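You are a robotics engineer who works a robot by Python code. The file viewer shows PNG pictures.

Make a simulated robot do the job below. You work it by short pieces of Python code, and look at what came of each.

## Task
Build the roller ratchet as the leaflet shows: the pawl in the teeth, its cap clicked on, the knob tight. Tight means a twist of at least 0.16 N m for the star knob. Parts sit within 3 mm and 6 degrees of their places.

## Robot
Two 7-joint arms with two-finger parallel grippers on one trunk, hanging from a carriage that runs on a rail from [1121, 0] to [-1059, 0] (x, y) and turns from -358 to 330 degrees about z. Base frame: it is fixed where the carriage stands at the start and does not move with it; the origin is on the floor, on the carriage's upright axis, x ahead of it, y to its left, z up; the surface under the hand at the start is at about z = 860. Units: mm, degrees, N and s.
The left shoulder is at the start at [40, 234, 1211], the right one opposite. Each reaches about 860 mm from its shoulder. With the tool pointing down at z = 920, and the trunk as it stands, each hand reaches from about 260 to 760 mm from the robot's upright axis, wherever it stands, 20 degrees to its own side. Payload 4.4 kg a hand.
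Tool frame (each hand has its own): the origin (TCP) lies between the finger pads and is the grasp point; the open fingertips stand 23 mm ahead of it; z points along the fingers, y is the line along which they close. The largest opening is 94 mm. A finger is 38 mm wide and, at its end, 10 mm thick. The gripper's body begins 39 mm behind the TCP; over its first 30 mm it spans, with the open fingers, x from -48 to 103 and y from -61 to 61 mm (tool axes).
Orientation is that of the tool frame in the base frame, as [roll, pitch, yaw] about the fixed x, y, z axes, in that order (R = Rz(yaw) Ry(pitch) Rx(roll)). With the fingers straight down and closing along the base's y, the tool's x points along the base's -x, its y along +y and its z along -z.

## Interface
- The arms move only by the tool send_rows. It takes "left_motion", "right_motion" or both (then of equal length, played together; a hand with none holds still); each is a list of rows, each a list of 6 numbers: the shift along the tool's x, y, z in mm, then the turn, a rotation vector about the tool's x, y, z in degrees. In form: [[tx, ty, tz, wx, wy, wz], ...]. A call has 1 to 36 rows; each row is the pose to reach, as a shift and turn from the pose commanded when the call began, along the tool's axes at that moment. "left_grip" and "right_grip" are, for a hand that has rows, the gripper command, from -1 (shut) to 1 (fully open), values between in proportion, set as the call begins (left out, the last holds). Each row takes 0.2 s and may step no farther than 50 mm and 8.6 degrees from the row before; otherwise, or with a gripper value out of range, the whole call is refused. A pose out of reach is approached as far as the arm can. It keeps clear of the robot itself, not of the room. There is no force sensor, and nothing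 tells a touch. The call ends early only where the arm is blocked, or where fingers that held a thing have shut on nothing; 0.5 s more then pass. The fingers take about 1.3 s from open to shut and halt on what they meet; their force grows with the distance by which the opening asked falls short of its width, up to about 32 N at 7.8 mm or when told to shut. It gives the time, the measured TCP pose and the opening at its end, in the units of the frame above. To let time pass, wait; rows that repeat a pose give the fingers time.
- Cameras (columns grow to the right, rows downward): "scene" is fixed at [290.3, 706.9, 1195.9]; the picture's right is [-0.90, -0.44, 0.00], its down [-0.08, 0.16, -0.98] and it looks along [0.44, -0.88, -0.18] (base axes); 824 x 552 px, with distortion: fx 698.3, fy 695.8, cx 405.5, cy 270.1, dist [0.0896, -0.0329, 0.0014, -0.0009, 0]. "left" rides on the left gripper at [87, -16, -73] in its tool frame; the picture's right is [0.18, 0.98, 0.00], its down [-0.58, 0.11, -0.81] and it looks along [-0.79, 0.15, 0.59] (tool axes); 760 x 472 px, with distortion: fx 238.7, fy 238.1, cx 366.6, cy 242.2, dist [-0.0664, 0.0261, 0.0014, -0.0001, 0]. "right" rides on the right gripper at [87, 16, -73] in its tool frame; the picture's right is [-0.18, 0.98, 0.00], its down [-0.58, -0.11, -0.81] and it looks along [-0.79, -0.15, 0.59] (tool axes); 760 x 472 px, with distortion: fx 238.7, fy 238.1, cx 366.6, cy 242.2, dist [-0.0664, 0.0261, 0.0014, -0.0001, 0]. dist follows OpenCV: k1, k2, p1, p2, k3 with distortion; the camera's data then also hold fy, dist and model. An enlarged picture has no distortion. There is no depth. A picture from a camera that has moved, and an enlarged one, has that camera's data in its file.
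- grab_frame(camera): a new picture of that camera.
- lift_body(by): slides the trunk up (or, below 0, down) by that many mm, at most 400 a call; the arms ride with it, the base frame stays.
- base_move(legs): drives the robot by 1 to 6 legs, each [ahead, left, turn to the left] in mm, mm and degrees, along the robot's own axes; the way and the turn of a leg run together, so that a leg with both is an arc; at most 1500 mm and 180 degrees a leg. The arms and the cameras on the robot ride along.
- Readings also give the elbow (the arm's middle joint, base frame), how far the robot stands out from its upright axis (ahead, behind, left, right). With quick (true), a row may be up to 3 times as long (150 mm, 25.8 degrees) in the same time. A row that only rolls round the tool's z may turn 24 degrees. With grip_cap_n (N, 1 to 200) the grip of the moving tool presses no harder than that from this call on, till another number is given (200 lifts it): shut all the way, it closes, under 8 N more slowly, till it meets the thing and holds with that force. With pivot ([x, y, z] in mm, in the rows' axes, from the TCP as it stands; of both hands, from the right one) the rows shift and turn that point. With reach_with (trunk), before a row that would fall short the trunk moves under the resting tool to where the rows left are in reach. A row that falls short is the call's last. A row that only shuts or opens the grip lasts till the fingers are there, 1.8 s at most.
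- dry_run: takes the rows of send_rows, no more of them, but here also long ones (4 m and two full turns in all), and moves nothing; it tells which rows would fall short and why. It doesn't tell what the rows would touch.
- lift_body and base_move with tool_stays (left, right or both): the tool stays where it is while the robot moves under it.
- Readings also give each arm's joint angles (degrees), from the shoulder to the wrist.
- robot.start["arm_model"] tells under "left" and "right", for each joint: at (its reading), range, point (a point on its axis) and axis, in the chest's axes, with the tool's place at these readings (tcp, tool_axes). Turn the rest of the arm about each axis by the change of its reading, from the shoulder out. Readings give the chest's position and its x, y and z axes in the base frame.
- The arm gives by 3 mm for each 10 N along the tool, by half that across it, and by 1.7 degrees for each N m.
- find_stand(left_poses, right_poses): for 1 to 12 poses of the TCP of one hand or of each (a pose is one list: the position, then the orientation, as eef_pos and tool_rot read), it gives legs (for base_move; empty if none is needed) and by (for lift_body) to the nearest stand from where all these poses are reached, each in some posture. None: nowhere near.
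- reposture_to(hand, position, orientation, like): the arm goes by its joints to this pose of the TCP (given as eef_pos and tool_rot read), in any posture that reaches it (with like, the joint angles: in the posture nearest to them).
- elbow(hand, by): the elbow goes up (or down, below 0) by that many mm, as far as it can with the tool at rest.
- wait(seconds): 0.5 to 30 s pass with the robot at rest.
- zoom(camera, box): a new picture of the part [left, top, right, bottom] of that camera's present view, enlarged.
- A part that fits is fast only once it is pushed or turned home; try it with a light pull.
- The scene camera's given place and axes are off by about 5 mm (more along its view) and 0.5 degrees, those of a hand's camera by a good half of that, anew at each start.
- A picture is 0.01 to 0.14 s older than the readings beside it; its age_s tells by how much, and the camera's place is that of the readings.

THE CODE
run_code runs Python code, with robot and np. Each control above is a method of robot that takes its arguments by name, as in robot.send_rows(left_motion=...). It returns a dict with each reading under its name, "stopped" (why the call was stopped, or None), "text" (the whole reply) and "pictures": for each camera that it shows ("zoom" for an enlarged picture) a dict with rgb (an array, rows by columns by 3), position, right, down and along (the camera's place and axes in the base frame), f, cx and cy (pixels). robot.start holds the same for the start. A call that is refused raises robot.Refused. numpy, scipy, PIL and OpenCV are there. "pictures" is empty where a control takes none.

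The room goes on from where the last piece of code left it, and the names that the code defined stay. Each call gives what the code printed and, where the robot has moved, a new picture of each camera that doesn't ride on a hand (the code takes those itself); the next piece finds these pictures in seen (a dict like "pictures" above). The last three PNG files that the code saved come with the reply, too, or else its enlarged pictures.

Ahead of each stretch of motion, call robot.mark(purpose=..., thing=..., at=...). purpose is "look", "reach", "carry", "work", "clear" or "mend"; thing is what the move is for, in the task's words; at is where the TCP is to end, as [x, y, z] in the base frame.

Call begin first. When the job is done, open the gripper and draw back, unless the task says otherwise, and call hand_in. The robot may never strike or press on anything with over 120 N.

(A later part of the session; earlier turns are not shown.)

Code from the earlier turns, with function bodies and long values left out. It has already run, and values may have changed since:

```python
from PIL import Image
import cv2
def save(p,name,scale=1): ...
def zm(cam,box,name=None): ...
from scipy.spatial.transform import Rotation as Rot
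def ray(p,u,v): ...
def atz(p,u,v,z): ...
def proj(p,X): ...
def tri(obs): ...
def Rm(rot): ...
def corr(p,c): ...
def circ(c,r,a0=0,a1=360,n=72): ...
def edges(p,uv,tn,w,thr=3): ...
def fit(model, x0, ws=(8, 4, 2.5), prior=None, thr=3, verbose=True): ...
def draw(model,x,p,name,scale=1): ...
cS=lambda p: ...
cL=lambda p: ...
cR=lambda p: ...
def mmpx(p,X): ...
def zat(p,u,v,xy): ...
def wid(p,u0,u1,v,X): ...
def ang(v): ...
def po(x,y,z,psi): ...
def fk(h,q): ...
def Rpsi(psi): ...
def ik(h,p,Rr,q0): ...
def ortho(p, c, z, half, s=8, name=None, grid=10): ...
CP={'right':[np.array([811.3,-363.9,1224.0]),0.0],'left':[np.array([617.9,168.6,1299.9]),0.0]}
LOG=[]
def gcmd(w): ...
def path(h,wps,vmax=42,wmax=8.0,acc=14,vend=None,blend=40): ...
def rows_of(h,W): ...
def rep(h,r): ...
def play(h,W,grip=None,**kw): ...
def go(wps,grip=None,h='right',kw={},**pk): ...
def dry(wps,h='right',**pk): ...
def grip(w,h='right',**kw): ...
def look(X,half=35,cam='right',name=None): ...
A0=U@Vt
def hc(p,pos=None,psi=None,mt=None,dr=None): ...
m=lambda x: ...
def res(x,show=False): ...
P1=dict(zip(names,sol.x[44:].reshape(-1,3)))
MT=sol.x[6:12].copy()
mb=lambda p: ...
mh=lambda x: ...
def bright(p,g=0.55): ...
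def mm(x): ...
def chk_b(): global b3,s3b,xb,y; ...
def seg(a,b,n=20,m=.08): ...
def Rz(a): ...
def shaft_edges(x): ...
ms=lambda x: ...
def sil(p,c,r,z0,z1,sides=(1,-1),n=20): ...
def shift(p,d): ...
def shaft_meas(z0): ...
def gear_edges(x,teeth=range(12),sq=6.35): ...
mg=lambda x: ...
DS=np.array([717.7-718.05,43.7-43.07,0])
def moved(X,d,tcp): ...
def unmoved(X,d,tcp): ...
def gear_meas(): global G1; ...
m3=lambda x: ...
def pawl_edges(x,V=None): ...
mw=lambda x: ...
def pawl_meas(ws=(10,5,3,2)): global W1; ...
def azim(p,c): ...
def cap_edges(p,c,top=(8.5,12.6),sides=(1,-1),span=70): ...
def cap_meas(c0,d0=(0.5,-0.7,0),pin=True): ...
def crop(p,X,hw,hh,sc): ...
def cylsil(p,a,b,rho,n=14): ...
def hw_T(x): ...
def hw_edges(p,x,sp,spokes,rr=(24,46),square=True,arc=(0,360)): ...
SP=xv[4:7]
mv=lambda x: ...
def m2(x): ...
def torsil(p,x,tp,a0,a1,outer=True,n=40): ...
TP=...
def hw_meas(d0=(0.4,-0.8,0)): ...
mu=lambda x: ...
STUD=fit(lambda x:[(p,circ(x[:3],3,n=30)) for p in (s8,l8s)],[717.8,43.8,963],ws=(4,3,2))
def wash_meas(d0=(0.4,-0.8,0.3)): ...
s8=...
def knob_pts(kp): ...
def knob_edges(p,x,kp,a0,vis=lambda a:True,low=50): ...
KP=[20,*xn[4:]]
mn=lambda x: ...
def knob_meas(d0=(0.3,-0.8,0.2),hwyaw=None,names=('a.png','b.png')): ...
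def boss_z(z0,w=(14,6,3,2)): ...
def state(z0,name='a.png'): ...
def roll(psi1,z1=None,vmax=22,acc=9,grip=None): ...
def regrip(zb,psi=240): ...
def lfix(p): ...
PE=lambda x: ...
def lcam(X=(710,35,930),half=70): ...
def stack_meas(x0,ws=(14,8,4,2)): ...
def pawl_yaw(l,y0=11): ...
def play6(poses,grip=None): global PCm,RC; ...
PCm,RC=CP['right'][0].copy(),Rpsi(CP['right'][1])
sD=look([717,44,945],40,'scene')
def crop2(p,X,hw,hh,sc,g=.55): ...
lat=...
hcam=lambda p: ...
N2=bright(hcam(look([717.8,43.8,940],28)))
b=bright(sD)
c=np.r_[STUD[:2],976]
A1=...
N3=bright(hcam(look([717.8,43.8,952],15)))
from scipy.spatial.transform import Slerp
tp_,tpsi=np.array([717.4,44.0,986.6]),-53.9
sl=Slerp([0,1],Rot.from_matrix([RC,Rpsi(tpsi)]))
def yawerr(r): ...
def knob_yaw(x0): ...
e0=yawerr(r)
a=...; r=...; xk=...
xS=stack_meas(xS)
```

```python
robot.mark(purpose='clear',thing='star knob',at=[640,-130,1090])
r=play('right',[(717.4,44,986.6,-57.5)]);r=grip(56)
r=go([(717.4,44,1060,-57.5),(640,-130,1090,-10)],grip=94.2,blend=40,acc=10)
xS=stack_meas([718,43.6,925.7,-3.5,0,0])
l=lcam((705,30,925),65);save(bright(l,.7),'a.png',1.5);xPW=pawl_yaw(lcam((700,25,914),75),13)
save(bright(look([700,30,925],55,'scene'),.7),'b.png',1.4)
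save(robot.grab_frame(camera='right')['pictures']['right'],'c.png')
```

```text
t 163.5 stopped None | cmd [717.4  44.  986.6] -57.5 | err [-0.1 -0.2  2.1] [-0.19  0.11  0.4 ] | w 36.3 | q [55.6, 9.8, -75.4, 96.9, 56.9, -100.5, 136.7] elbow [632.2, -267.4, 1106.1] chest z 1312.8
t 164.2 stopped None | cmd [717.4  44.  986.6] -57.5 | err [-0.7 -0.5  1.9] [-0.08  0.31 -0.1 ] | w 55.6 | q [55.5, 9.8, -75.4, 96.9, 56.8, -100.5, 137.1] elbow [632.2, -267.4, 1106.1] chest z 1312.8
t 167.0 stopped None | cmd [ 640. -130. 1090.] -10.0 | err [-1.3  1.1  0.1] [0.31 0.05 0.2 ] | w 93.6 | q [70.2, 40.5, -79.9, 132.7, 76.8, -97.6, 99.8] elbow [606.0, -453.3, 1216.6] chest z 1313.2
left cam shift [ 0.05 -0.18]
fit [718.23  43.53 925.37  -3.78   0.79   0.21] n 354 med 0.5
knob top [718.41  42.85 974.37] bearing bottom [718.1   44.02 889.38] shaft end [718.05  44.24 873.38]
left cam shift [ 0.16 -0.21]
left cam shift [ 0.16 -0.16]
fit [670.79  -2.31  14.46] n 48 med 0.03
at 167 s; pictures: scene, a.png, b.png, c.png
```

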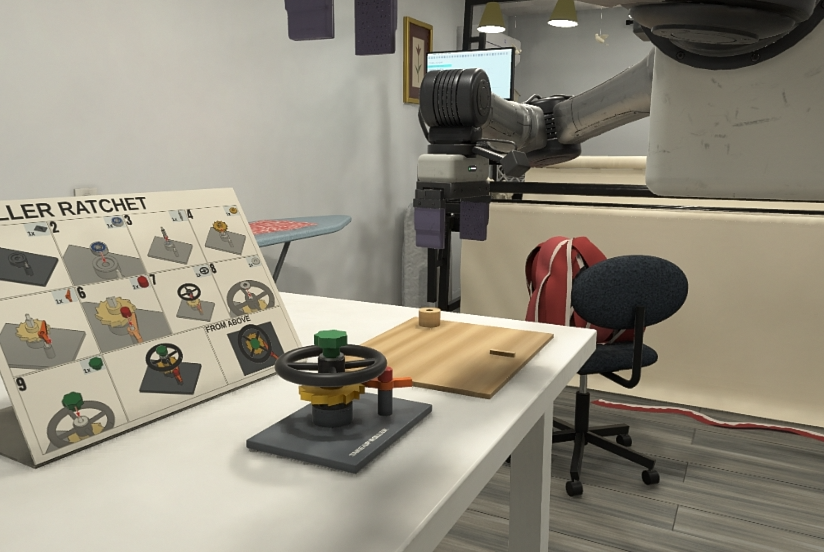

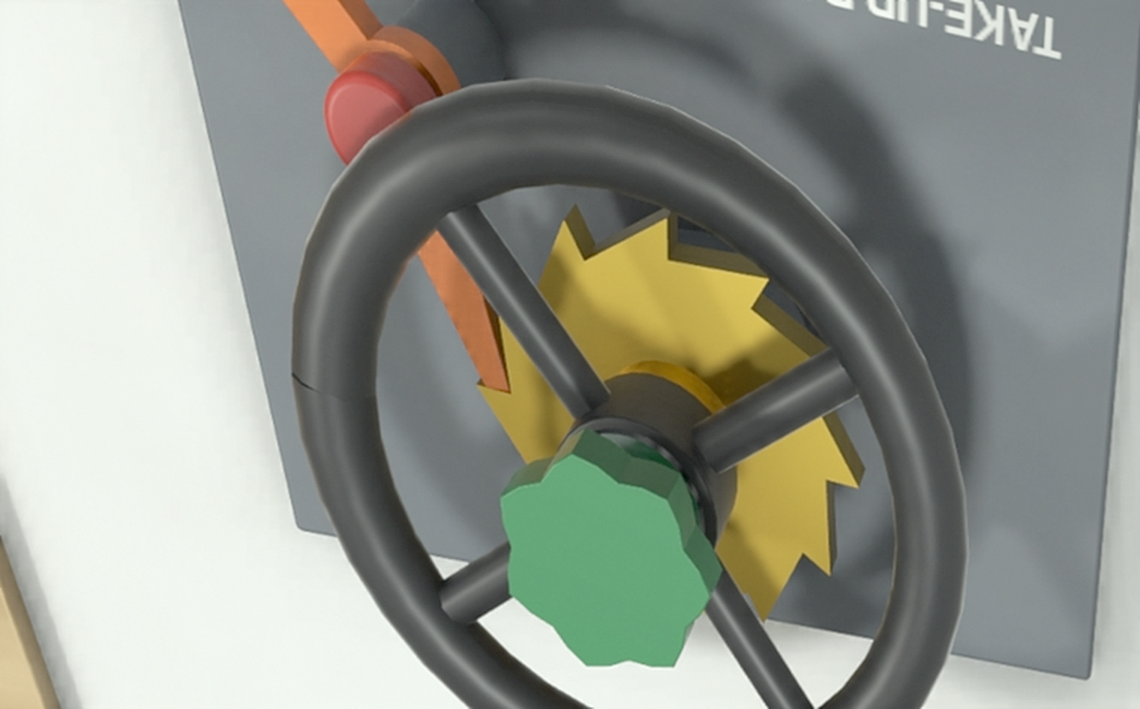

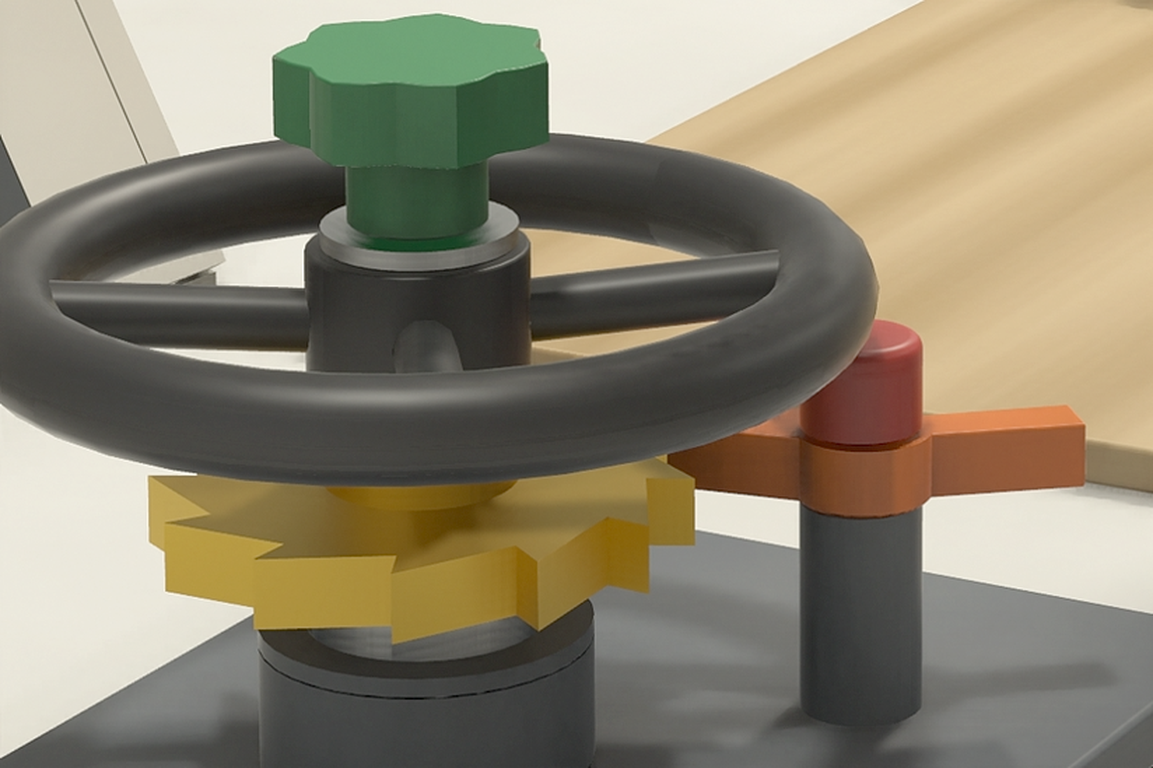

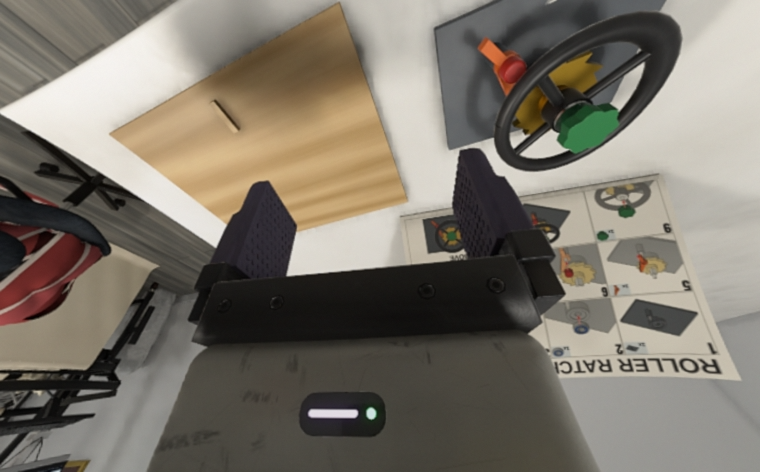

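```python
l=bright(lcam((715,40,940),75));s=bright(look([717,44,945],45,'scene'))
m=lambda x:hw_edges(l,x,SP,[45,135,225,315],rr=(32,47),square=False,arc=None)+torsil(l,x,TP,-170,170,n=70)+torsil(s,x,TP,-130,130,n=60)+hw_edges(s,x,SP,[45,225],rr=(20,38),square=False,arc=None)
xH=fit(m,[718,43.5,948.2,-11,0,0],ws=(10,5,3,2),thr=1.5);draw(m,xH,l,'a.png')
xg3=fit(lambda x:[(l,X) for X in gear_edges([x[0],x[1],925.8,x[2]],teeth=range(2,10),sq=0)],[718,43.6,-3.6],ws=(5,3,2))
print('handwheel - gear yaw',xH[3]-xg3[2])
Rz_=hc(look([700,20,915],55));save(bright(Rz_),'b.png',1.4)
sb2=look([587,-131,868],30,'scene','c.png');print(proj(sb2,P1['bc_near']+DS))
```

```text
left cam shift [ 0.03 -0.16]
fit [718.25  43.35 948.11  -9.56   0.13   0.05] n 293 med 0.48
fit [717.8   43.66  -3.97] n 114 med 0.24
handwheel - gear yaw -5.593290337259828
[[412.83 281.73]]
at 167 s; pictures: a.png, b.png, c.png
```

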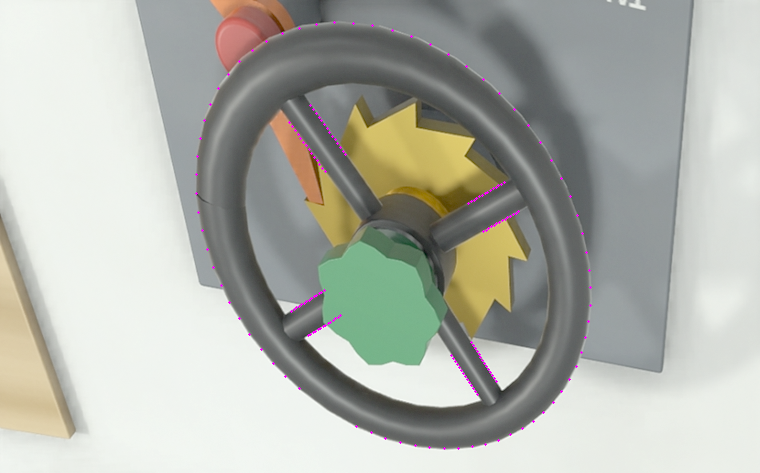

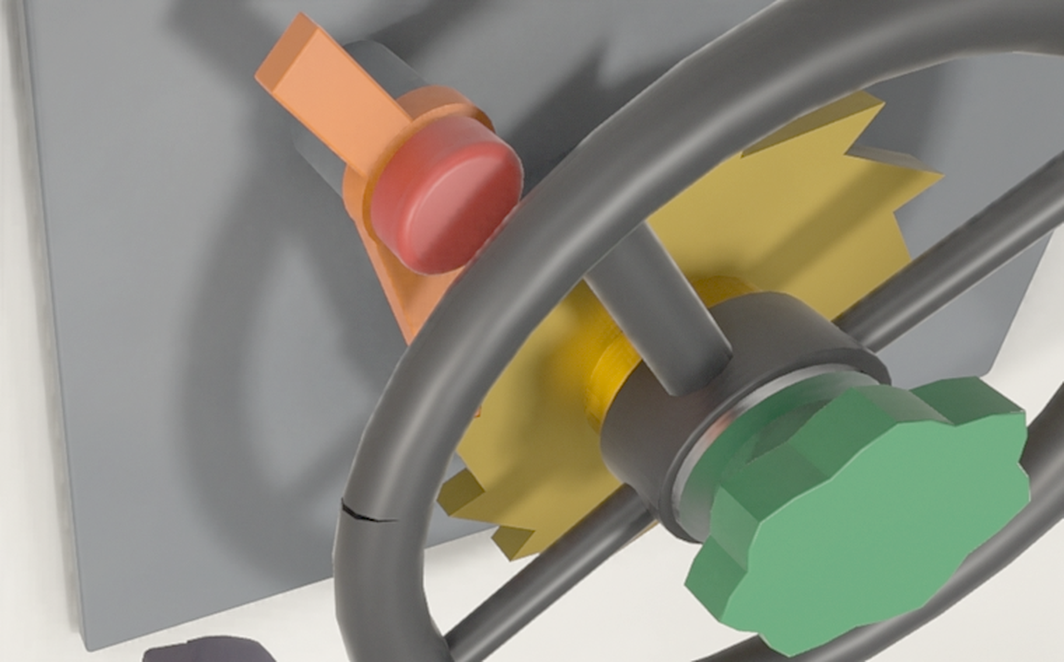

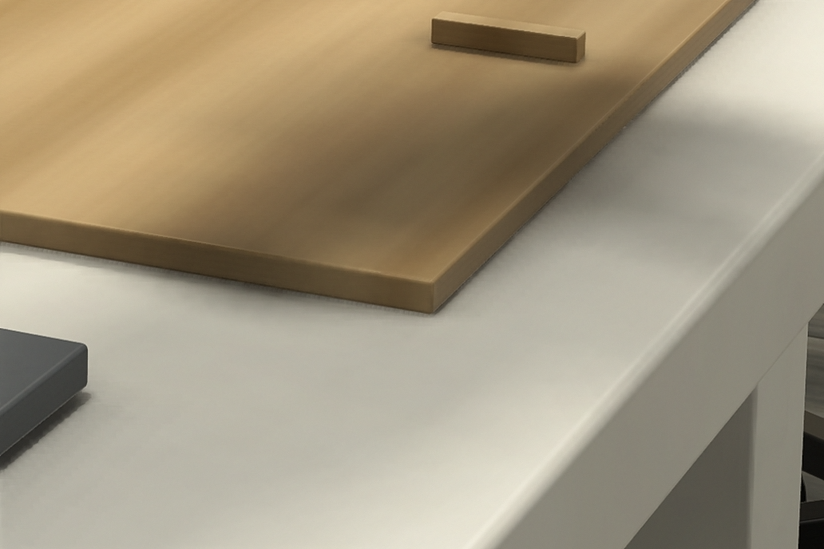

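Request:
hand_in()

```text
Handed in.
```

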